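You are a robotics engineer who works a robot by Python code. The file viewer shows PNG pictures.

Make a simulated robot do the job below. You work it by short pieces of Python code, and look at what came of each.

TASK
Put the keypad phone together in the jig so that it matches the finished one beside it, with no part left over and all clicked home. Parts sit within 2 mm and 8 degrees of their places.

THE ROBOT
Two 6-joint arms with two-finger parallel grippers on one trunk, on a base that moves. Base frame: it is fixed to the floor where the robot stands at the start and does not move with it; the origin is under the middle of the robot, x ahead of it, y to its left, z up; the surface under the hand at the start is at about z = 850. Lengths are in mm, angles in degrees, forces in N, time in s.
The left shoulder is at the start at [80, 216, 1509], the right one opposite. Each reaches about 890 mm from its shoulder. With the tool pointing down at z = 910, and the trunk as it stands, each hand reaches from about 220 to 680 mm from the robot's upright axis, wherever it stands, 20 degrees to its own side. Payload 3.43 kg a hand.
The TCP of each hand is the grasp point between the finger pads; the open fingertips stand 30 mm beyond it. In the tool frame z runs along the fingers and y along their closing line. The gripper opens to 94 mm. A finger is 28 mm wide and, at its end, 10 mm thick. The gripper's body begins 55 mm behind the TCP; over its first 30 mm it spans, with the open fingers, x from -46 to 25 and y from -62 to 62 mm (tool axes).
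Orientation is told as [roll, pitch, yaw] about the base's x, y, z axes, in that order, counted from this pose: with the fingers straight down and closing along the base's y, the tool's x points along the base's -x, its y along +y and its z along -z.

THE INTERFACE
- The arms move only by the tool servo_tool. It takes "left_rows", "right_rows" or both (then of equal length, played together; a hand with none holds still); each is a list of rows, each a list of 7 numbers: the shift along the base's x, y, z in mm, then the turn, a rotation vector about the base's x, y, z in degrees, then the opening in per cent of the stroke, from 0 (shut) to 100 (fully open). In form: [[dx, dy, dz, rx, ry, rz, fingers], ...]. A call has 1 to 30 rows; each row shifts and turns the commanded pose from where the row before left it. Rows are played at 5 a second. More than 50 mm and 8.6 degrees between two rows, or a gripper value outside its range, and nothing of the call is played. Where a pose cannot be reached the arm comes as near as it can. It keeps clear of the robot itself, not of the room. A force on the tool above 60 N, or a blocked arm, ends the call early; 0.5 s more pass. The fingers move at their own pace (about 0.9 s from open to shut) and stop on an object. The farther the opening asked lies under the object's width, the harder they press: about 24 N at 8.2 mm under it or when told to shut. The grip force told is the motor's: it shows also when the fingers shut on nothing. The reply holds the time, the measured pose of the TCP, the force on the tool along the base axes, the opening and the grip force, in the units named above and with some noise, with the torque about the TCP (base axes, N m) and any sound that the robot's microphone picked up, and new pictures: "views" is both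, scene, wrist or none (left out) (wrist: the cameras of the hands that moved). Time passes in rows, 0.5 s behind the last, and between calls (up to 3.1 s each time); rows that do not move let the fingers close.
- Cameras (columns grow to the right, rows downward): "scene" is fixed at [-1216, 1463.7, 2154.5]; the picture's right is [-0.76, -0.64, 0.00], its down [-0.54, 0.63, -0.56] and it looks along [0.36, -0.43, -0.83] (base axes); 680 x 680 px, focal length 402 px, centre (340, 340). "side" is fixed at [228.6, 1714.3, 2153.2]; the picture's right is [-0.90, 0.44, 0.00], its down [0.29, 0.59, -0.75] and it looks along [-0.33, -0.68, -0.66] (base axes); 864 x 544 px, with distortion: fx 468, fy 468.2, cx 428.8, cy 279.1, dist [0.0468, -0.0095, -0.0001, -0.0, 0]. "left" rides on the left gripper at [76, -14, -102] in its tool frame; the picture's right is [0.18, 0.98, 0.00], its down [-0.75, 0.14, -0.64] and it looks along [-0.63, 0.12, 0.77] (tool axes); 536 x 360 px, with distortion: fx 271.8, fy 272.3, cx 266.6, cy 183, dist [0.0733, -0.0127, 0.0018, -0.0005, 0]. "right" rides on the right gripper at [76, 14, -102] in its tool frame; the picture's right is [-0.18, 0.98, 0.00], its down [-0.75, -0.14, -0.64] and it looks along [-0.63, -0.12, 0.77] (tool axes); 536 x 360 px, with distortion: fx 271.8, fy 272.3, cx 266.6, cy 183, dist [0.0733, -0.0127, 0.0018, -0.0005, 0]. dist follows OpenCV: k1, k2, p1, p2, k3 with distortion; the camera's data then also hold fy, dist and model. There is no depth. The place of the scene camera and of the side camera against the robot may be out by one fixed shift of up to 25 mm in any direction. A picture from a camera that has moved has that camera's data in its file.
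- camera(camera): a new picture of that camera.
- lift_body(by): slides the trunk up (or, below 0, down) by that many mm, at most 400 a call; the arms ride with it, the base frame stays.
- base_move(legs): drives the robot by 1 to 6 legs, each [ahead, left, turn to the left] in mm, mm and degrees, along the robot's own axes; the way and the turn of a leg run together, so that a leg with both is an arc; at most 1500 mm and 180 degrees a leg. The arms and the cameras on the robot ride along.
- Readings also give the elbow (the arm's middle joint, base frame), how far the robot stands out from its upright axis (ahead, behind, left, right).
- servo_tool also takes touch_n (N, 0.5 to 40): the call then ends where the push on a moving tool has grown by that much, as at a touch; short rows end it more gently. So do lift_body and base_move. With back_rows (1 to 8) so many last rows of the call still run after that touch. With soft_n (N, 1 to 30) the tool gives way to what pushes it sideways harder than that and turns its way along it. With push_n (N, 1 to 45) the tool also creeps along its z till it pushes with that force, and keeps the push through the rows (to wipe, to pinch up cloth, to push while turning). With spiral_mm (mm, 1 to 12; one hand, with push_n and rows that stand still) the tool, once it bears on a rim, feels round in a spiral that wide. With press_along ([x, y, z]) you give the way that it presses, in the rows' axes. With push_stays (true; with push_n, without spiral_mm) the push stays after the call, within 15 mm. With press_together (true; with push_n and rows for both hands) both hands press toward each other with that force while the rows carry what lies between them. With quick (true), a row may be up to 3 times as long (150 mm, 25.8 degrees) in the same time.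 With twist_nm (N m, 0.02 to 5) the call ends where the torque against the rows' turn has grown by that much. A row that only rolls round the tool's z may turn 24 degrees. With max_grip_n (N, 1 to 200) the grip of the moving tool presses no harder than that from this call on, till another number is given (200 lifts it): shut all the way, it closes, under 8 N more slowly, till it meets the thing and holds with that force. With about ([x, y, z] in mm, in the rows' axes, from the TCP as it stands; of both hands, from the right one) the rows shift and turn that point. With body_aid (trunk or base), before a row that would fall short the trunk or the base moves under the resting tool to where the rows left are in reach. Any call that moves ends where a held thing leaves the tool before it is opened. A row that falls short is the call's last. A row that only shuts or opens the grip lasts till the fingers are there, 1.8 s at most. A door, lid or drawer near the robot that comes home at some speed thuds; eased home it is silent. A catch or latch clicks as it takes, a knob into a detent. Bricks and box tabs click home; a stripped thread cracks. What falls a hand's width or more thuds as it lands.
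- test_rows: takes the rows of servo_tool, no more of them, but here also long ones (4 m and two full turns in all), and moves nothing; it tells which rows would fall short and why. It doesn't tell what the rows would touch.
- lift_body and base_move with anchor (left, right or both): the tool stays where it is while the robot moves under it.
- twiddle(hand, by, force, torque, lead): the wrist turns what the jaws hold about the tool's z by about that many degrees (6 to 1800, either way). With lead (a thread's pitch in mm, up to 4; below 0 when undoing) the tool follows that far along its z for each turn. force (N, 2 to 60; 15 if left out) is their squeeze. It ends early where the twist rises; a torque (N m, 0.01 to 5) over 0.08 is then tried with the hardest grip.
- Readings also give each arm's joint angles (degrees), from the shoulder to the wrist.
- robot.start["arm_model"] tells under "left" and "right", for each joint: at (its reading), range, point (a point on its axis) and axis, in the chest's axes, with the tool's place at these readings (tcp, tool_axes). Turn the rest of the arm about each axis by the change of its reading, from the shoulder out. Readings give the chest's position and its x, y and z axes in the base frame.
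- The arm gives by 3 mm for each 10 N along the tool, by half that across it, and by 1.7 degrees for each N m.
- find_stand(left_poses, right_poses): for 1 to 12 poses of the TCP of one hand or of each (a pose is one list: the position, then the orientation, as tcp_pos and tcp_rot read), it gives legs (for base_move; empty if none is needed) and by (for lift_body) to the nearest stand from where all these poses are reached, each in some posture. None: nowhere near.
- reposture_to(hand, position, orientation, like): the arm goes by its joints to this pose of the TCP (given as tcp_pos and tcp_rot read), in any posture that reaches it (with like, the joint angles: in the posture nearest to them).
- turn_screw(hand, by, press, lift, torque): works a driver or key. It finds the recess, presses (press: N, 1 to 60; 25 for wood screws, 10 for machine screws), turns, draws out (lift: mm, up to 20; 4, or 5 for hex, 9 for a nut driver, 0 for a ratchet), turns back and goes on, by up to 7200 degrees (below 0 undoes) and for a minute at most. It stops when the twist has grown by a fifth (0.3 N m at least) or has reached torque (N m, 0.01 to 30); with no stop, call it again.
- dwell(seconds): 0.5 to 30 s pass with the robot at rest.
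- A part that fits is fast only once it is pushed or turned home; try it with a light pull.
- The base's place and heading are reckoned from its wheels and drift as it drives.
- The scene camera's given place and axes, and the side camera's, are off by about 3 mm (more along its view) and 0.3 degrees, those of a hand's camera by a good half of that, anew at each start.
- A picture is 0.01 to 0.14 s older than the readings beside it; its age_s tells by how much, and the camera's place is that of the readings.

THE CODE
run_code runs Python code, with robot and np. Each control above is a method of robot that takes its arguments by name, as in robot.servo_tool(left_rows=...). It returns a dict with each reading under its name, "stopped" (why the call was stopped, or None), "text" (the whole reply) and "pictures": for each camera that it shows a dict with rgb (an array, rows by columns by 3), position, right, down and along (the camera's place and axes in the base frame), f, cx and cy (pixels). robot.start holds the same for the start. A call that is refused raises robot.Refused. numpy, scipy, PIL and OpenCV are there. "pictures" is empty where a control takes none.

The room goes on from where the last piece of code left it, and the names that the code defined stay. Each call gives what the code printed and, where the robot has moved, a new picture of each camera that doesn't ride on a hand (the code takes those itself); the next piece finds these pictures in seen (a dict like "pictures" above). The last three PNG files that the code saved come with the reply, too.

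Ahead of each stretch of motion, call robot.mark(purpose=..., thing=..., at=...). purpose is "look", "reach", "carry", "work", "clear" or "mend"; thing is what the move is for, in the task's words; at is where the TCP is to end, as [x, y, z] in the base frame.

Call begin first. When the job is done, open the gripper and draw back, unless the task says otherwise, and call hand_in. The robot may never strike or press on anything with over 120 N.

Request:
begin()

```text
The code runs in /workdir/runs/start0.
t: 0.0
left_tcp_pos: [548.3, 279.0, 1073.3]
left_tcp_rot: [-0.1, -0.1, 0.1]
left_force: [0.2, -0.6, 0.4]
left_wrist_torque: [0.01, -0.04, 0.02]
left_gripper_width: 94.0
left_finger_force: 0.1
left_joint angles: [7.7, 21.4, 0.0, 92.3, 0.0, -113.7, -7.7]
left_elbow: [245.0, 238.7, 1186.2]
right_tcp_pos: [606.4, -232.7, 1072.5]
right_tcp_rot: [0.0, 0.0, -0.1]
right_force: [0.5, -0.2, 0.2]
right_wrist_torque: [-0.01, 0.0, 0.01]
right_gripper_width: 93.8
right_finger_force: 0.0
right_joint angles: [1.9, 29.8, 0.0, 78.7, 0.0, -108.5, -1.9]
right_elbow: [290.8, -223.2, 1209.8]
trunk travel left (down, up): [-840.0, 0.0]
robot x, y, heading: [-0.9, 1.4, -0.0]
stands out: [651.0, 332.0, 341.0, 304.0]
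chest position: [-0.4, 1.3, 1507.1]
chest axes: [[1.0, 0.0, -0.0003], [0.0, 1.0, 0.0], [0.0003, 0.0, 1.0]]
at 0 s; pictures: scene, side
```

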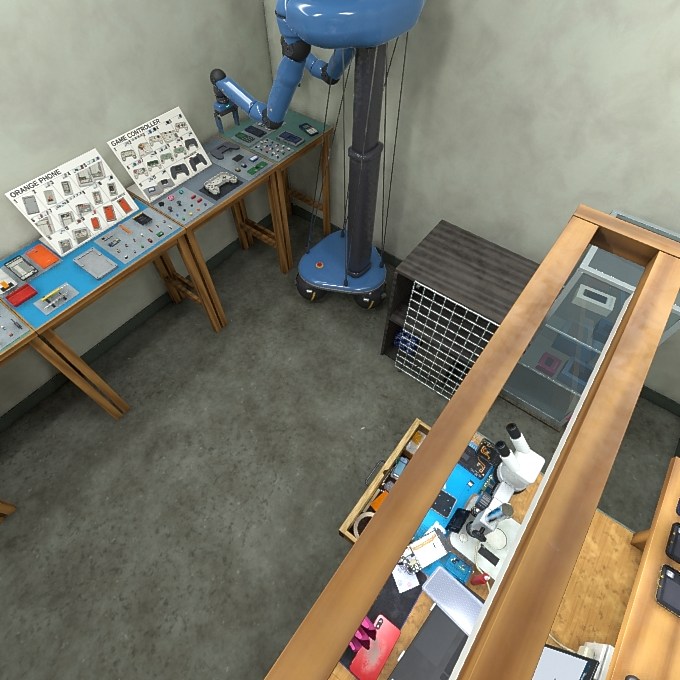

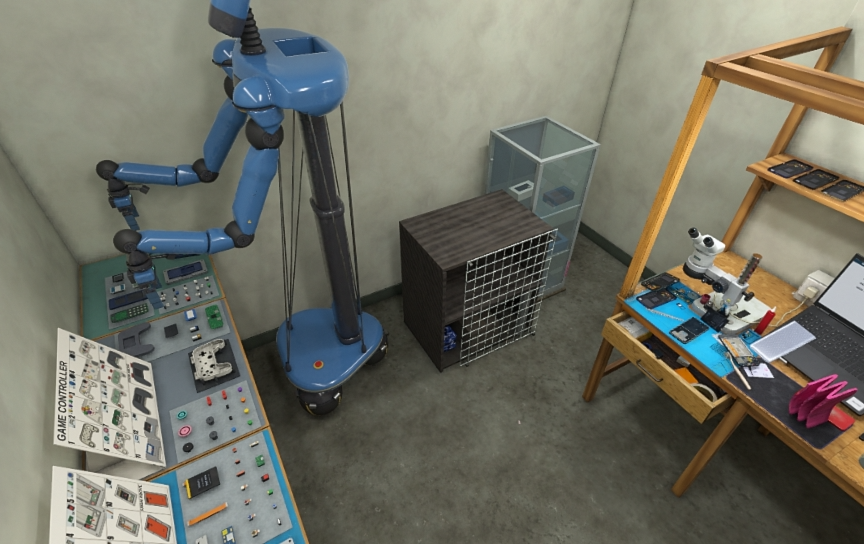

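```python
from PIL import Image
import cv2
def save(p,name,scale=1,crop=None):
    im=Image.fromarray(p['rgb'] if isinstance(p,dict) else p)
    if crop: im=im.crop(crop)
    if scale!=1: im=im.resize((int(im.width*scale),int(im.height*scale)),Image.LANCZOS)
    im.save(name)
L=robot.camera(camera='left'); R=robot.camera(camera='right')
print(L['text']); 
pl=L['pictures']['left']; pr=R['pictures']['right']
print({k:v for k,v in pr.items() if k!='rgb'})
save(pl,'l.png',2); save(pr,'r.png',2)
print(robot.start.keys())
s=robot.start['pictures']['side']
save(s,'s.png',5,(60,230,260,380))
```

```text
taken
{'position': array([ 528.5, -220.1, 1174.9]), 'right': array([ 1.852e-01,  9.827e-01, -1.000e-04]), 'down': array([ 0.7544, -0.1421,  0.6409]), 'along': array([ 0.6298, -0.1187, -0.7676]), 'f': 271.8, 'cx': 266.6, 'cy': 183.0, 'fy': 272.3, 'dist': array([ 0.0733, -0.0127,  0.0018, -0.0005,  0.    ]), 'model': 'radial', 'age_s': 0.03}
dict_keys(['stopped', 'text', 't', 'left_tcp_pos', 'left_tcp_rot', 'left_force', 'left_wrist_torque', 'left_gripper_width', 'left_finger_force', 'left_joint angles', 'left_elbow', 'right_tcp_pos', 'right_tcp_rot', 'right_force', 'right_wrist_torque', 'right_gripper_width', 'right_finger_force', 'right_joint angles', 'right_elbow', 'trunk travel left (down, up)', 'robot x, y, heading', 'stands out', 'chest position', 'chest axes', 'pictures', 'arm_model'])
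at 0 s; pictures: l.png, r.png, s.png
```

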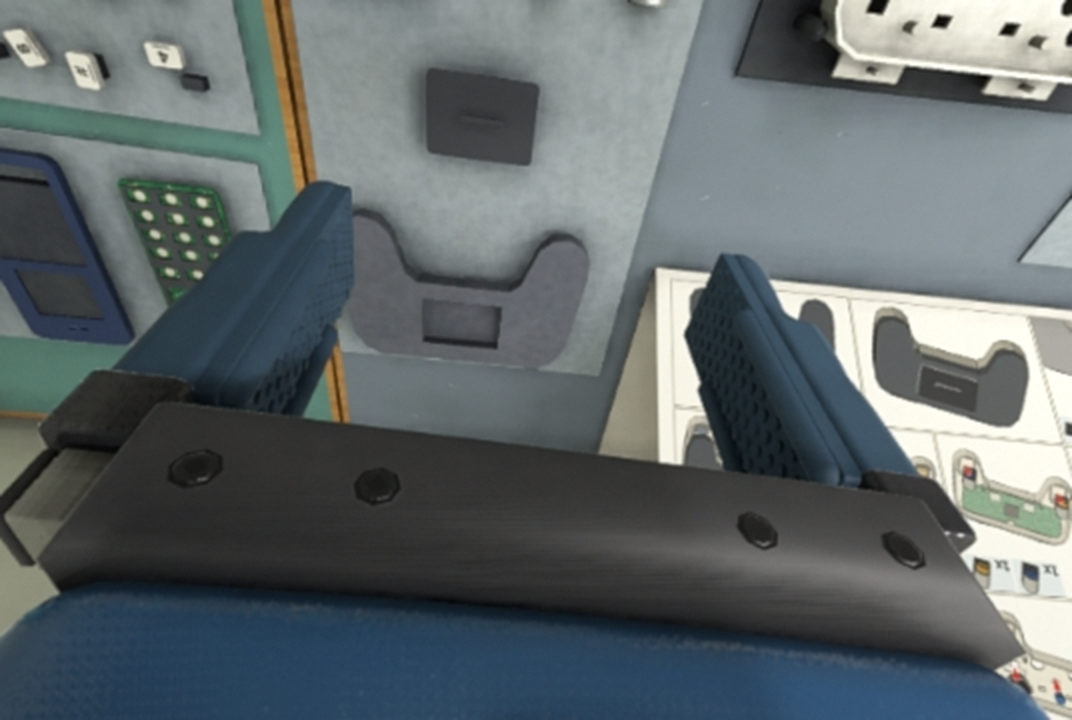

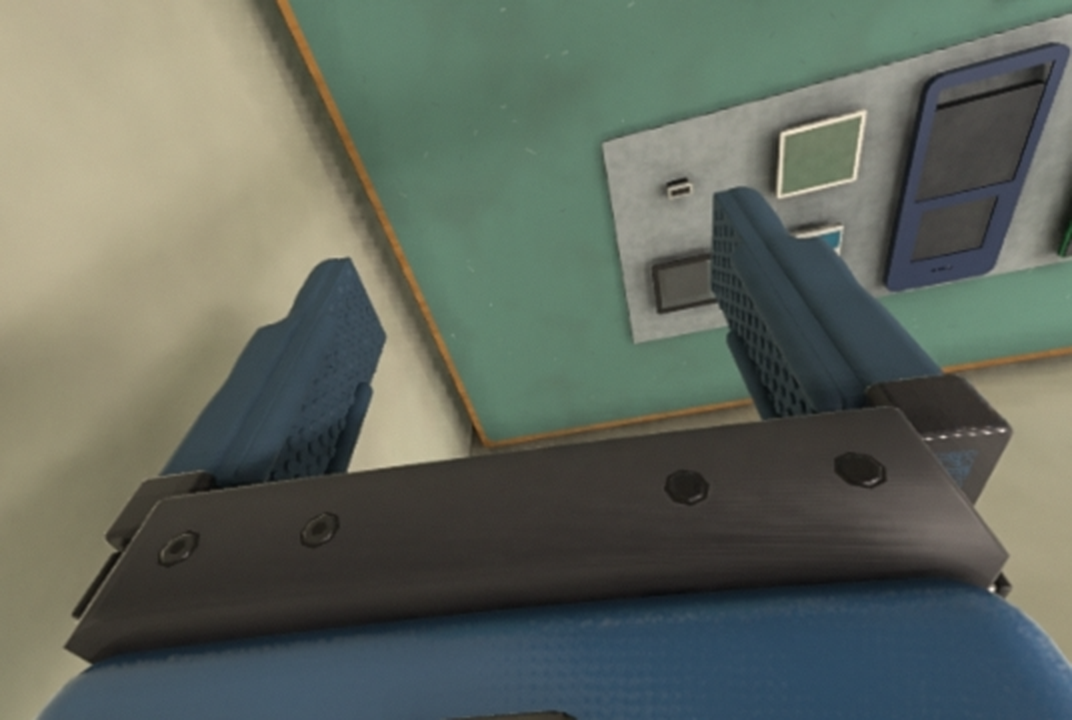

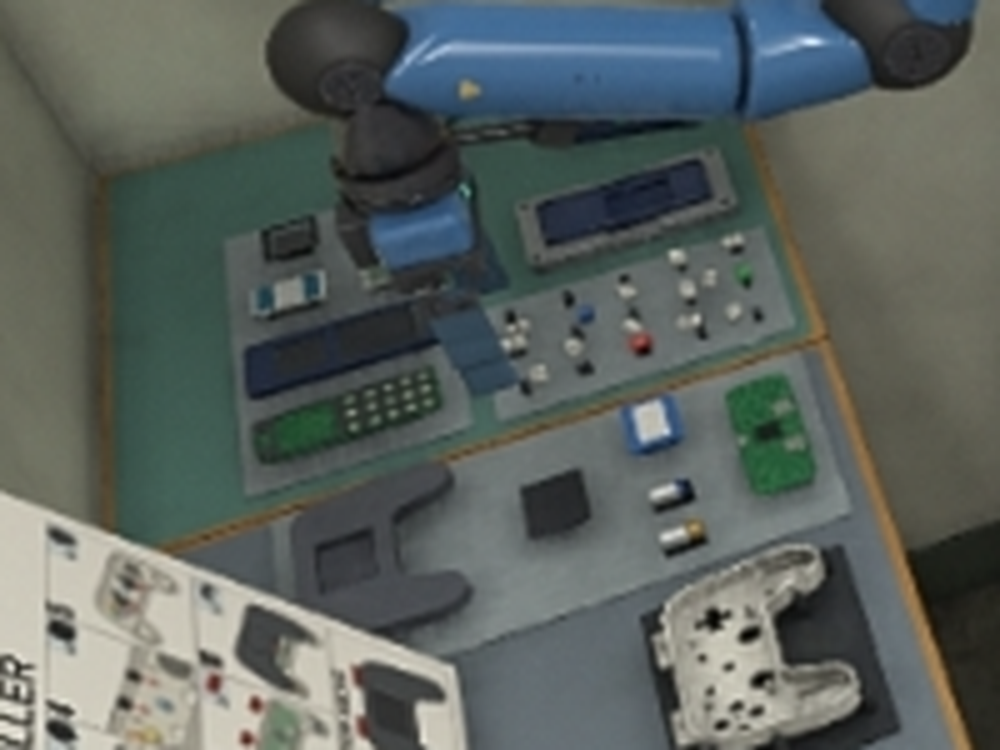

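```python
sc=robot.start['pictures']['scene']
save(sc,'sc.png',8,(210,95,345,185))
def undist_pts(p,uv):
    uv=np.asarray(uv,float).reshape(-1,1,2)
    K=np.array([[p['f'],0,p['cx']],[0,p.get('fy',p['f']),p['cy']],[0,0,1]])
    d=np.asarray(p.get('dist',np.zeros(5)),float)
    return cv2.undistortPoints(uv,K,d).reshape(-1,2)
def ray(p,uv):
    n=undist_pts(p,uv)
    d=n[:,:1]*np.asarray(p['right'])+n[:,1:]*np.asarray(p['down'])+np.asarray(p['along'])
    return d/np.linalg.norm(d,axis=1,keepdims=True)
def onz(p,uv,z):
    d=ray(p,uv); o=np.asarray(p['position'],float)
    return o+d*((z-o[2])/d[:,2:3])
def proj(p,P):
    P=np.asarray(P,float).reshape(-1,3)-np.asarray(p['position'])
    x=P@np.asarray(p['right']); y=P@np.asarray(p['down']); z=P@np.asarray(p['along'])
    x=x/z;y=y/z
    k=np.asarray(p.get('dist',np.zeros(5)),float)
    r2=x*x+y*y; f=1+k[0]*r2+k[1]*r2**2+k[4]*r2**3
    xd=x*f+2*k[2]*x*y+k[3]*(r2+2*x*x); yd=y*f+k[2]*(r2+2*y*y)+2*k[3]*x*y
    return np.stack([xd*p['f']+p['cx'],yd*p.get('fy',p['f'])+p['cy']],1)
def ortho(p,x0,x1,y0,y1,z,res=4,interp=cv2.INTER_CUBIC):
    # top view: up = +x, left = +y
    xs=x1-(np.arange(int((x1-x0)*res))+.5)/res; ys=y1-(np.arange(int((y1-y0)*res))+.5)/res
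    X,Y=np.meshgrid(xs,ys,indexing='ij')
    uv=proj(p,np.stack([X.ravel(),Y.ravel(),np.full(X.size,z)],1)).astype(np.float32)
    return cv2.remap(p['rgb'],uv[:,0].reshape(X.shape),uv[:,1].reshape(X.shape),interp)
def grid(im,x0,x1,y0,y1,res,step=50,lines=False):
    im=im.copy()
    for x in np.arange(np.ceil(x0/step)*step,x1,step):
        r=int((x1-x)*res); cv2.line(im,(0,r),(im.shape[1] if lines else 12,r),(255,255,0),1); cv2.putText(im,'%g'%x,(14,r+4),0,0.45,(255,255,0),1)
    for y in np.arange(np.ceil(y0/step)*step,y1,step):
        c=int((y1-y)*res); cv2.line(im,(c,0),(c,im.shape[0] if lines else 12),(255,255,0),1); cv2.putText(im,'%g'%y,(c-14,26),0,0.45,(255,255,0),1)
    return im
def osave(p,name,x0,x1,y0,y1,z,res=4,step=50,lines=False):
    Image.fromarray(grid(ortho(p,x0,x1,y0,y1,z,res),x0,x1,y0,y1,res,step,lines)).save(name)
osave(s,'o1.png',200,900,-450,300,850,1.5)
osave(sc,'o2.png',200,900,-450,300,850,1.5)
print(robot.start['arm_model'])
```

```text
{'left': {'at': [7.68, 21.4, 0.0, 92.25, 0.0, -113.66, -7.68], 'range': [[-107.0, 107.0], [-66.0, 124.0], [0.0, 0.0], [2.0, 147.0], [-164.0, 164.0], [-115.0, 115.0], [-172.0, 172.0]], 'point': [[79.6, 215.6, 102.1], [79.6, 215.6, 0.2], [118.9, 220.9, -101.0], [244.9, 237.9, -323.7], [351.8, 252.3, -316.8], [547.8, 278.8, -230.1], [547.9, 278.8, -300.1]], 'axis': [[-0.0003, 0.0, 1.0], [0.1336, -0.991, 0.0], [0.0, 0.0, 0.0], [0.1336, -0.991, 0.0], [-0.9077, -0.1224, -0.4014], [0.1337, -0.991, 0.0], [-0.0002, 0.0, 1.0]], 'slides': [False, False, False, False, False, False, False], 'tcp': [547.9, 278.8, -435.1], 'tool_axes': [[-1.0, 0.0, -0.0002], [0.0, 1.0, 0.0], [0.0002, 0.0, -1.0]]}, 'right': {'at': [1.87, 29.82, 0.0, 78.67, 0.0, -108.49, -1.86], 'range': [[-107.0, 107.0], [-66.0, 124.0], [0.0, 0.0], [2.0,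 147.0], [-164.0, 164.0], [-115.0, 115.0], [-172.0, 172.0]], 'point': [[79.6, -215.6, 102.1], [79.6, -215.6, 0.2], [133.6, -217.4, -94.1], [291.9, -222.6, -295.8], [399.9, -226.1, -298.6], [604.6, -232.7, -230.1], [604.6, -232.7, -300.1]], 'axis': [[0.0003, 0.0, -1.0], [-0.0326, -0.9995, 0.0], [0.0, 0.0, 0.0], [-0.0326, -0.9995, 0.0], [0.9478, -0.0309, 0.3174], [-0.0326, -0.9995, 0.0], [0.0003, 0.0, -1.0]], 'slides': [False, False, False, False, False, False, False], 'tcp': [604.7, -232.7, -435.1], 'tool_axes': [[-1.0, 0.0, -0.0003], [0.0, 1.0, 0.0], [0.0003, 0.0, -1.0]]}}
at 0 s; pictures: sc.png, o1.png, o2.png
```

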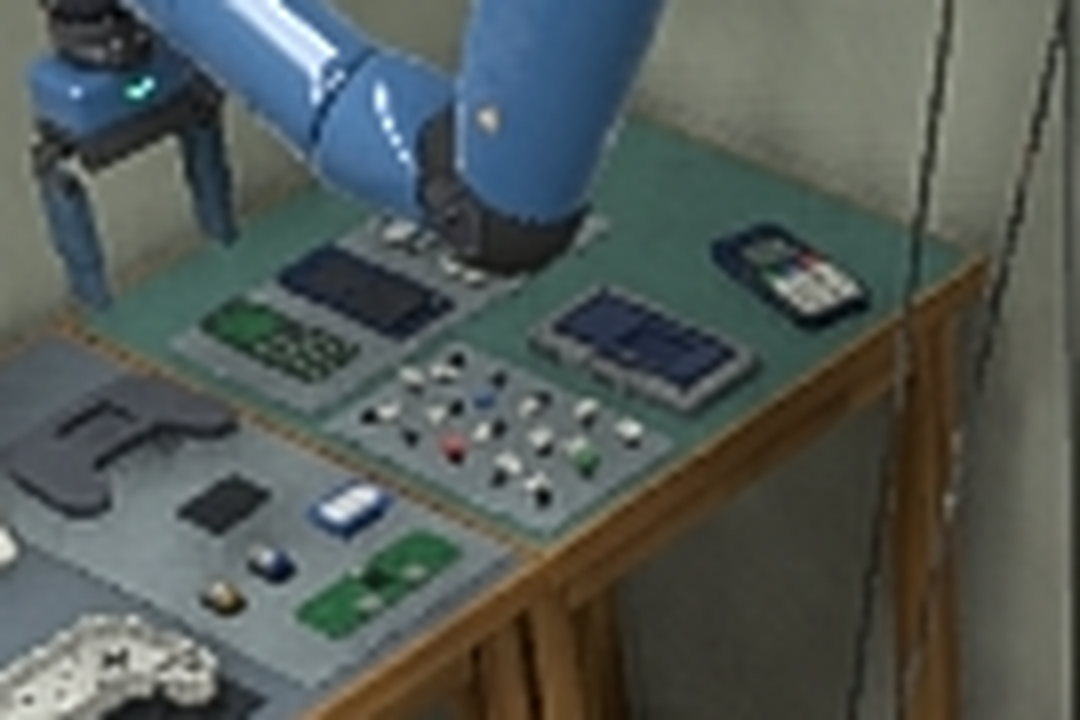

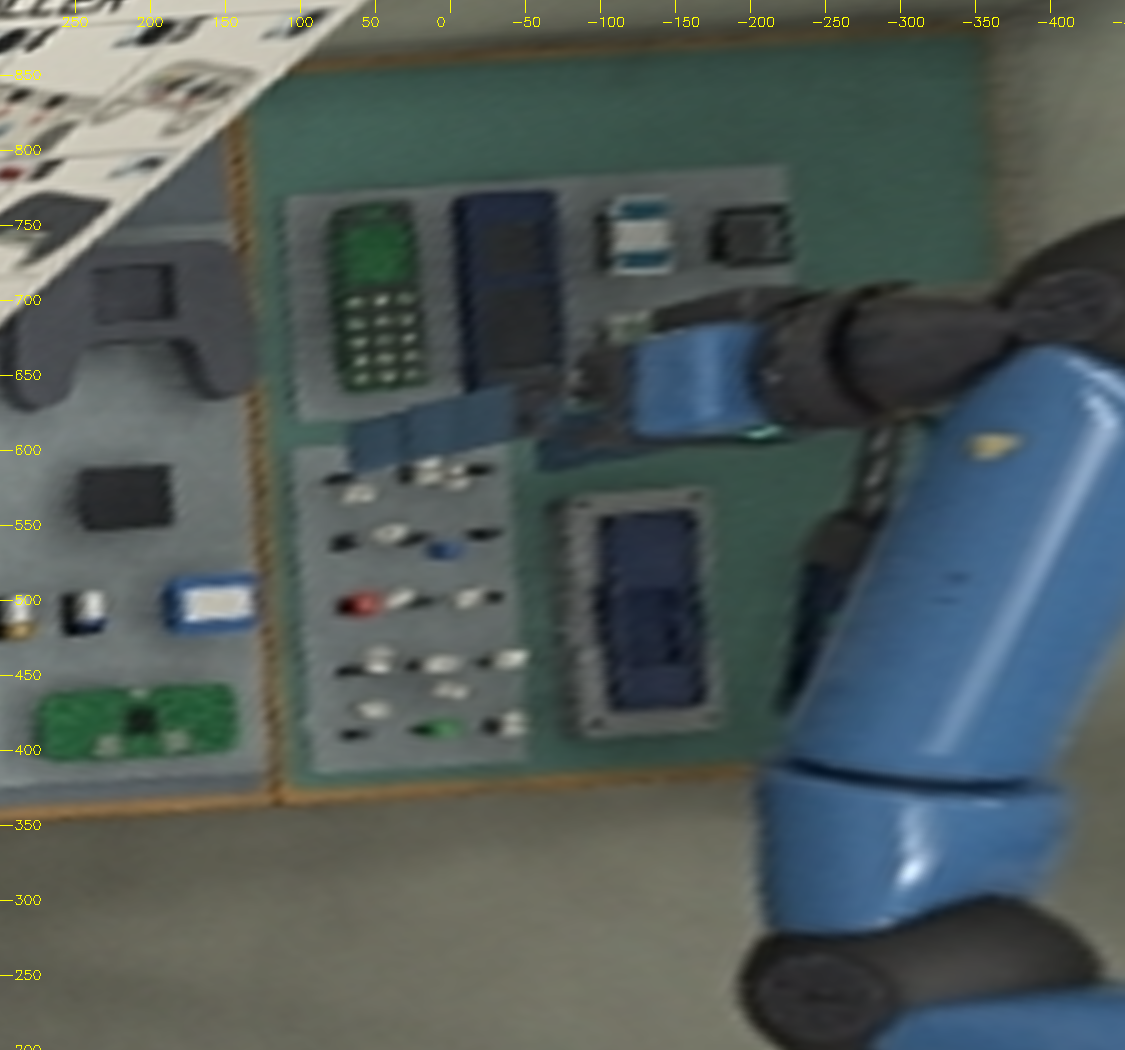

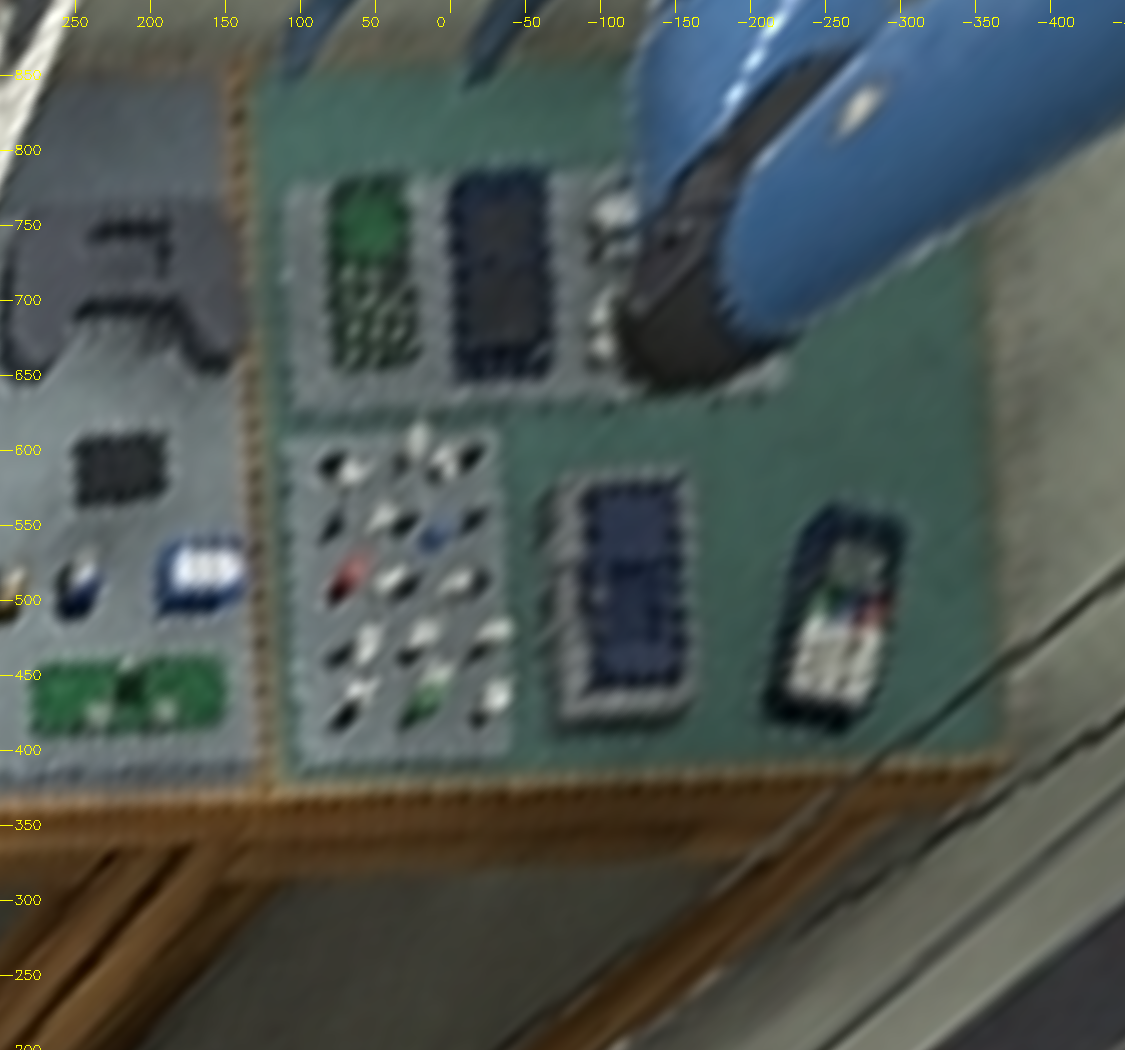

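```python
osave(pr,'o1.png',560,860,-300,60,850,3)
osave(pl,'o2.png',480,860,-100,200,850,3)
for i in [(480,-260,1000),(400,-260,980),(380,-260,960),(350,-120,980),(350,20,980),(750,50,900),(750,-200,900),(730,-120,890)]:
    c=np.array(robot.start['right_tcp_pos'])
    r=robot.test_rows(right_rows=[[*(np.array(i)-c),0,0,0,100]])
    print(i,r['text'])
```

```text
(480, -260, 1000) every row is in reach
(400, -260, 980) every row is in reach
(380, -260, 960) every row is in reach
(350, -120, 980) every row is in reach
(350, 20, 980) every row is in reach
(750, 50, 900) right hand would fall short: row 1 (row 1: the arm is stretched; short by 184.0 mm and 0.0 degrees; no clear posture reaches the last pose from here; it does with the base 100.0 mm ahead and 0.0 to the left and the trunk moved by -300.0; with body_aid the robot looks for a place from which the rows are in reach)
(750, -200, 900) right hand would fall short: row 1 (row 1: the arm is stretched; short by 105.0 mm and 0.0 degrees; the last pose is in reach with the trunk moved by -300.0 mm; with body_aid the robot looks for a place from which the rows are in reach)
(730, -120, 890) right hand would fall short: row 1 (row 1: the arm is stretched; short by 107.0 mm and 0.0 degrees; the last pose is in reach with the trunk moved by -250.0 mm; with body_aid the robot looks for a place from which the rows are in reach)
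at 0 s; pictures: scene, side, o1.png, o2.png
```

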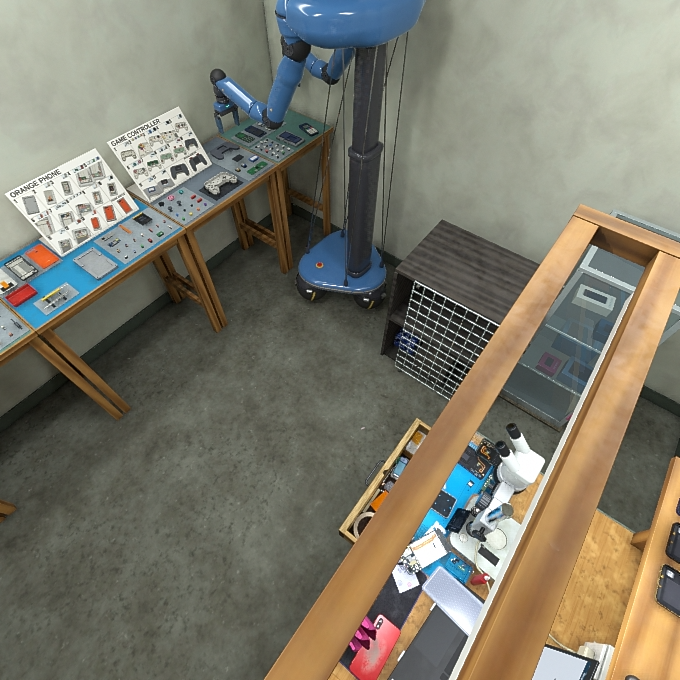

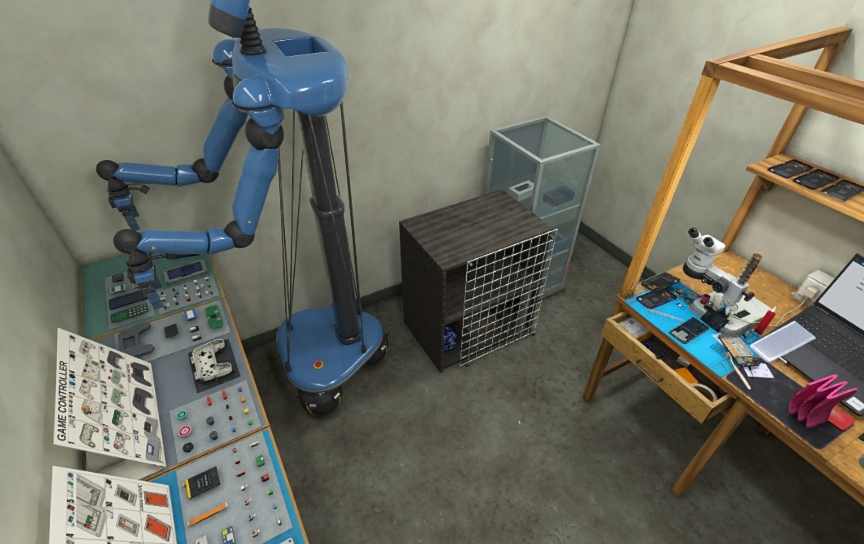

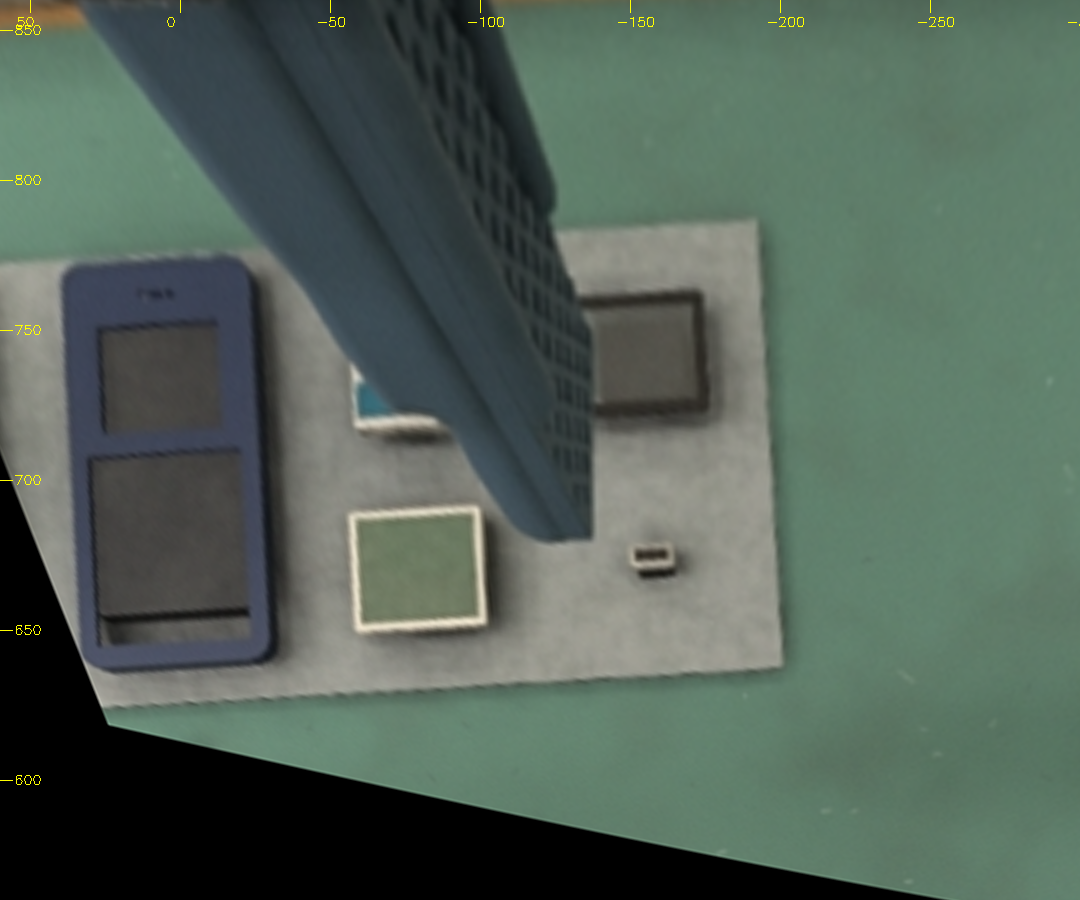

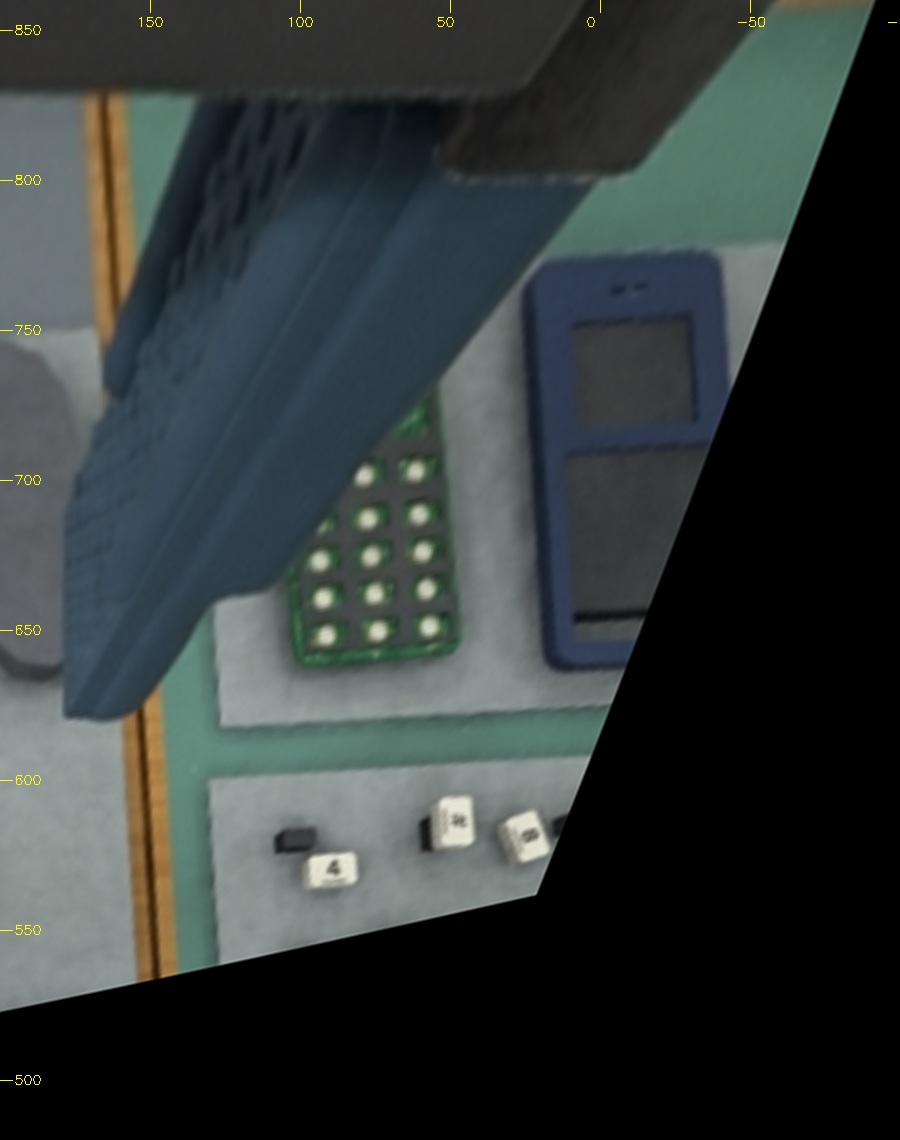

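```python
osave(s,'o1.png',-400,700,-550,550,200,0.9,100)
osave(sc,'o2.png',-400,700,-550,550,200,0.9,100)
save(sc,'sc.png',4,(200,110,420,330))
P=[[742,-155,885,0,0,0],[738,-78,885,0,0,0],[705,5,885,0,0,0],[710,72,885,0,0,0],[490,-100,900,0,0,0],[490,-100,950,0,0,0],[420,0,930,0,0,0],[420,100,885,0,0,0]]
try:
    print(robot.find_stand(right_poses=P)['text'])
except Exception as e: print(e)
print(onz(sc,[[288,270],[328,232],[222,330]],0))
```

```text
legs: None
by: None
[[ 406.25940269  130.88026366    0.        ]
 [ 451.39106332 -365.82752474    0.        ]
 [ 361.14367189  796.48761074    0.        ]]
at 0 s; pictures: scene, side, o1.png, o2.png, sc.png
```

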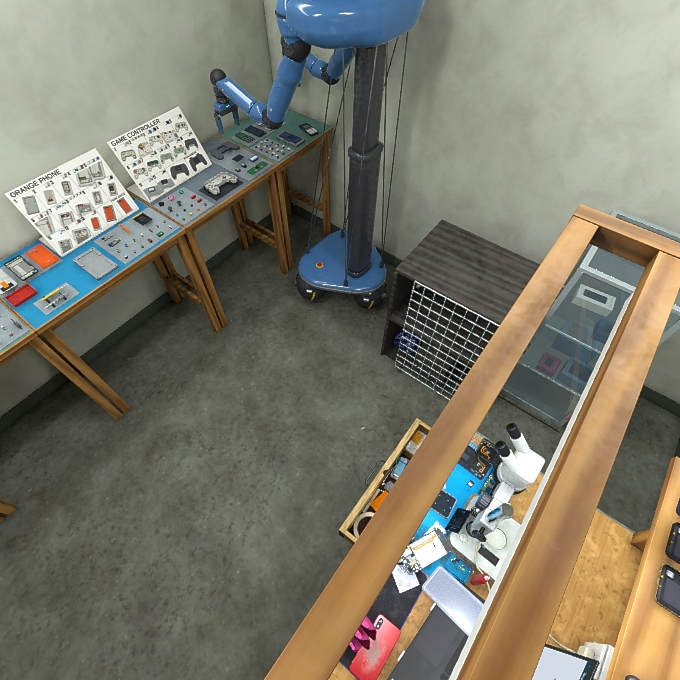

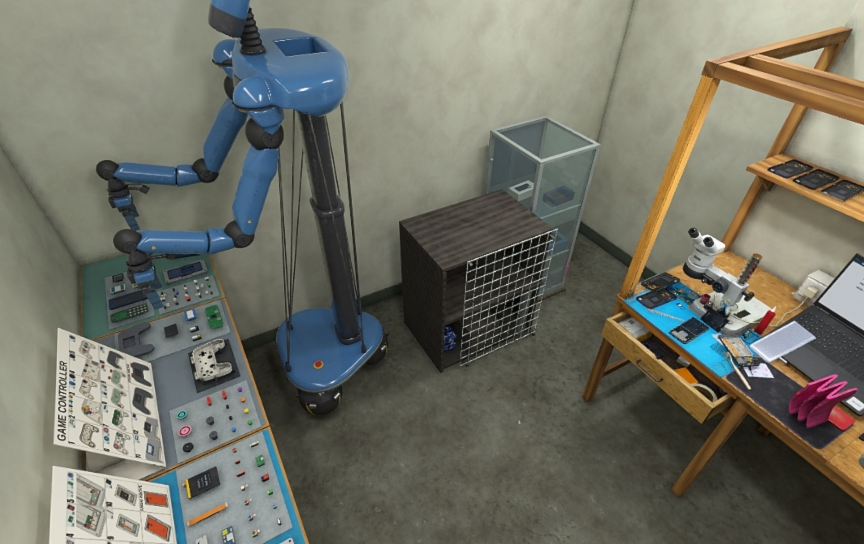

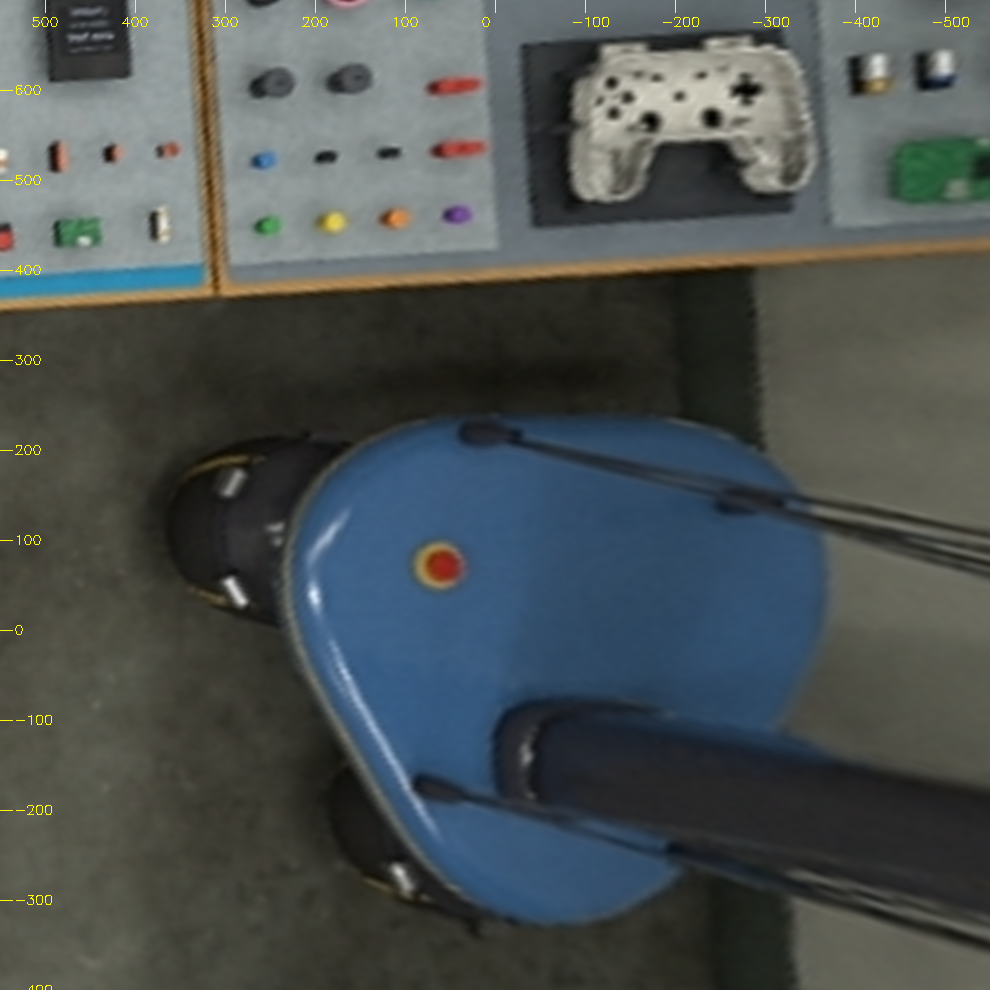

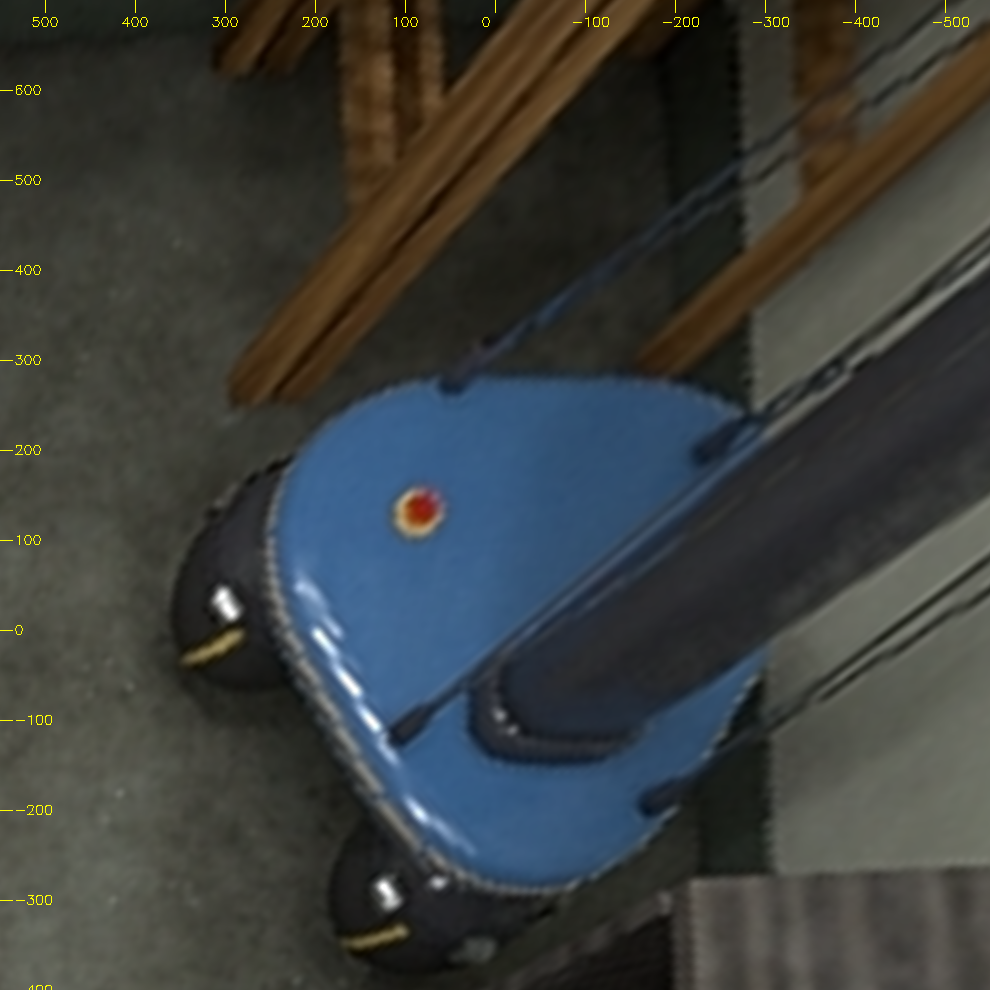

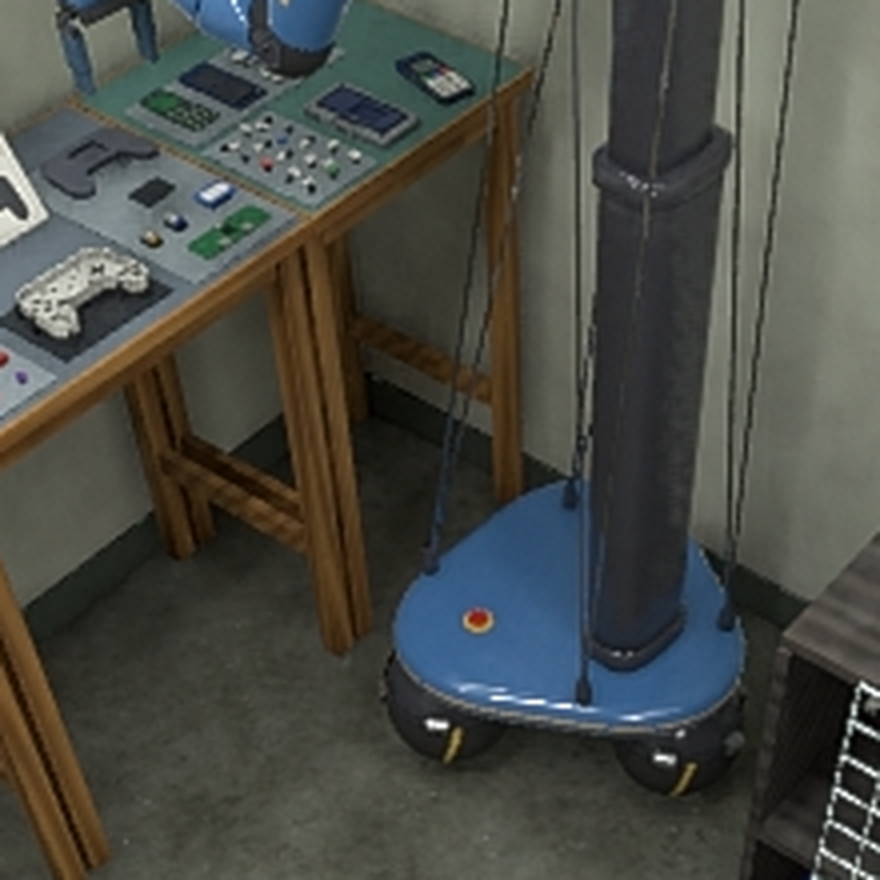

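```python
from scipy.spatial.transform import Rotation as Rot
from scipy.optimize import least_squares
AM=robot.start['arm_model']
def fk(hand,q):
    m=AM[hand]; R_=np.eye(3); t=np.zeros(3); pts=[]
    for i in range(7):
        a=np.array(m['axis'][i]); p=np.array(m['point'][i])
        pts.append(R_@p+t)
        if np.linalg.norm(a)<.5: continue
        Ri=Rot.from_rotvec(a/np.linalg.norm(a)*np.radians(q[i]-m['at'][i])).as_matrix()
        t=R_@(p-Ri@p)+t; R_=R_@Ri
    return R_@np.array(m['tcp'])+t, R_@np.array(m['tool_axes']).T, pts
R0=np.diag([-1.,1,-1])
def Rrpy(rpy): return Rot.from_euler('xyz',rpy,degrees=True).as_matrix()@R0
def ik(hand,pos,rpy,chest,q0=None):
    idx=[0,1,3,4,5,6]; q=np.array(AM[hand]['at'] if q0 is None else q0,float); Rt=Rrpy(rpy)
    def f(x):
        q[idx]=x; p,R_,_=fk(hand,q)
        return np.r_[p+chest-pos,Rot.from_matrix(R_@Rt.T).as_rotvec()*300]
    r=least_squares(f,q[idx].copy()); q[idx]=r.x
    return q,np.linalg.norm(r.fun),fk(hand,q)[2][3]+chest
for dz in [0,-60,-100,-130,-160]:
    ch=np.array([100,0,1507+dz]); print('trunk',dz)
    for p in [[742,-155,882],[738,-78,882],[705,5,885],[710,72,882],[490,-100,900],[490,-100,950],[450,-100,930],[440,-238,930],[420,-10,925],[420,100,885]]:
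        q,e,el=ik('right',np.array(p),[0,0,0],ch)
        print('  ',p,np.round(q[[0,1,3,5,6]]),round(e,1),'BAD' if (e>1 or abs(q[5])>114) else '',np.round(el))
```

```text
trunk 0
   [742, -155, 882] [ -6.  47.  12. -58.   6.] 18.1 BAD [ 469. -184. 1288.]
   [738, -78, 882] [-14.  48.  12. -58.  14.] 24.8 BAD [ 464. -146. 1290.]
   [705, 5, 885] [-23.  48.  12. -58.  23.] 19.5 BAD [ 450. -102. 1290.]
   [710, 72, 882] [-28.  49.  12. -57.  28.] 45.0 BAD [ 440.  -74. 1295.]
   [490, -100, 900] [-20.  -4.  93. -90.  20.] 0.0  [ 193. -211. 1143.]
   [490, -100, 950] [-20.  -4. 103. -99.  20.] 0.0  [ 191. -212. 1143.]
   [450, -100, 930] [-23. -10. 105. -95.  23.] 0.0  [ 156. -226. 1144.]
   [440, -238, 930] [  5. -15. 109. -94.  -5.] 0.0  [ 122. -211. 1148.]
   [420, -10, 925] [-41.  -6. 101. -94.  41.] 0.0  [ 177. -218. 1143.]
   [420, 100, 885] [-53.   7.  78. -85.  53.] 0.0  [ 230. -150. 1152.]
trunk -60
   [742, -155, 882] [ -6.  41.  35. -76.   6.] 0.0  [ 444. -187. 1198.]
   [738, -78, 882] [-14.  45.  27. -72.  14.] 0.0  [ 455. -148. 1219.]
   [705, 5, 885] [-23.  42.  34. -76.  23.] 0.0  [ 430. -111. 1204.]
   [710, 72, 882] [-28.  53.  12. -64.  28.] 16.1 BAD [ 454.  -67. 1259.]
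   [490, -100, 900] [ -20.   -4.  104. -101.   20.] 0.0  [ 191. -211. 1083.]
   [490, -100, 950] [ -20.   -3.  112. -110.   20.] 0.0  [ 198. -209. 1083.]
   [450, -100, 930] [ -23.   -9.  115. -106.   23.] 0.0  [ 160. -224. 1084.]
   [440, -238, 930] [   5.  -14.  120. -105.   -5.] 0.0  [ 125. -211. 1087.]
   [420, -10, 925] [ -41.   -6.  111. -105.   41.] 0.0  [ 180. -216. 1083.]
   [420, 100, 885] [-53.   6.  90. -96.  53.] 0.0  [ 226. -154. 1091.]
trunk -100
   [742, -155, 882] [ -6.  38.  49. -87.   6.] 0.0  [ 429. -189. 1143.]
   [738, -78, 882] [-14.  40.  44. -84.  14.] 0.0  [ 435. -153. 1155.]
   [705, 5, 885] [-23.  39.  48. -86.  23.] 0.0  [ 415. -117. 1147.]
   [710, 72, 882] [-28.  53.  19. -72.  28.] 0.0  [ 455.  -67. 1220.]
   [490, -100, 900] [ -20.   -3.  111. -108.   20.] 0.0  [ 196. -210. 1043.]
   [490, -100, 950] [ -20.   -1.  118. -117.   20.] 0.0 BAD [ 209. -205. 1044.]
   [450, -100, 930] [ -23.   -8.  121. -113.   23.] 0.0  [ 168. -220. 1043.]
   [440, -238, 930] [   5.  -13.  126. -113.   -5.] 0.0  [ 134. -212. 1046.]
   [420, -10, 925] [ -41.   -4.  117. -112.   41.] 0.0  [ 186. -210. 1043.]
   [420, 100, 885] [ -53.    7.   97. -104.   53.] 0.0  [ 228. -153. 1052.]
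trunk -130
   [742, -155, 882] [ -6.  37.  56. -93.   6.] 0.0  [ 425. -189. 1109.]
   [738, -78, 882] [-14.  39.  52. -91.  14.] 0.0  [ 429. -154. 1119.]
   [705, 5, 885] [-23.  38.  55. -93.  23.] 0.0  [ 411. -119. 1113.]
   [710, 72, 882] [-28.  47.  36. -84.  28.] 0.0  [ 436.  -77. 1159.]
   [490, -100, 900] [ -20.   -2.  115. -113.   20.] 0.0  [ 203. -207. 1014.]
   [490, -100, 950] [ -20.    1.  121. -123.   20.] 0.0 BAD [ 220. -201. 1015.]
   [450, -100, 930] [ -23.   -6.  125. -119.   23.] 0.0 BAD [ 178. -216. 1013.]
   [440, -238, 930] [   5.  -11.  130. -119.   -5.] 0.0 BAD [ 145. -213. 1015.]
   [420, -10, 925] [ -41.   -3.  121. -118.   41.] 0.0 BAD [ 194. -204. 1013.]
   [420, 100, 885] [ -53.    8.  101. -109.   53.] 0.0  [ 231. -149. 1023.]
trunk -160
   [742, -155, 882] [ -6.  37.  62. -98.   6.] 0.0  [ 424. -189. 1079.]
   [738, -78, 882] [-14.  39.  58. -97.  14.] 0.0  [ 428. -155. 1087.]
   [705, 5, 885] [-23.  38.  60. -98.  23.] 0.0  [ 410. -119. 1082.]
   [710, 72, 882] [-28.  46.  45. -91.  28.] 0.0  [ 431.  -80. 1121.]
   [490, -100, 900] [ -20.   -0.  119. -119.   20.] 0.0 BAD [ 212. -203.  985.]
   [490, -100, 950] [ -20.    3.  125. -128.   20.] 0.0 BAD [ 235. -195.  988.]
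   [450, -100, 930] [ -23.   -4.  129. -125.   23.] 0.0 BAD [ 191. -211.  983.]
   [440, -238, 930] [   5.   -9.  134. -125.   -5.] 0.0 BAD [ 160. -214.  983.]
   [420, -10, 925] [ -41.   -1.  125. -124.   41.] 0.0 BAD [ 204. -195.  984.]
   [420, 100, 885] [ -53.    9.  105. -114.   53.] 0.0 BAD [ 235. -143.  995.]
at 0 s; pictures: none, as the robot has not moved
```

```python
b=onz(pl,[[330,135],[530,153]],852); print(b)
assert b[:,0].min()>745
robot.mark(purpose='reach',thing='keypad phone parts (stand within reach)',at=[716,-233,993])
r=robot.base_move(legs=[[110,0,0]]); print(r['text'])
r=robot.lift_body(by=-80); print(r['text'])
```

```text
[[638.83101714 381.28393704 852.        ]
 [618.601777   652.40889192 852.        ]]
Traceback (most recent call last):
  File "code6", line 3, in <module>
    assert b[:,0].min()>745
           ^^^^^^^^^^^^^^^^
AssertionError
at 0 s; pictures: none, as the robot has not moved
```

```python
def tri(obs):
    A=np.zeros((3,3)); b=np.zeros(3); rs=[]
    for p,uv in obs:
        d=ray(p,[uv])[0]; M=np.eye(3)-np.outer(d,d); A+=M; b+=M@np.asarray(p['position']); rs.append((M,np.asarray(p['position'])))
    X=np.linalg.solve(A,b)
    return X,[round(float(np.linalg.norm(M@(X-o))),2) for M,o in rs]
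print(tri([(s,(58,328)),(sc,(178,107))]))
print(tri([(s,(165,465)),(sc,(212,164))]), onz(s,[[165,465]],852), onz(sc,[[212,164]],852))
save(s,'s.png',4,(30,290,290,500)); save(sc,'sc.png',6,(100,80,260,220))
```

```text
(array([ 788.20324008,  369.17478471, 1116.32638153]), [0.04, 0.04])
(array([652.29350929, 500.47960485, 762.67586141]), [170.56, 170.56]) [[613.33096104 774.42334836 852.        ]] [[646.35934437 354.6738487  852.        ]]
at 0 s; pictures: s.png, sc.png
```

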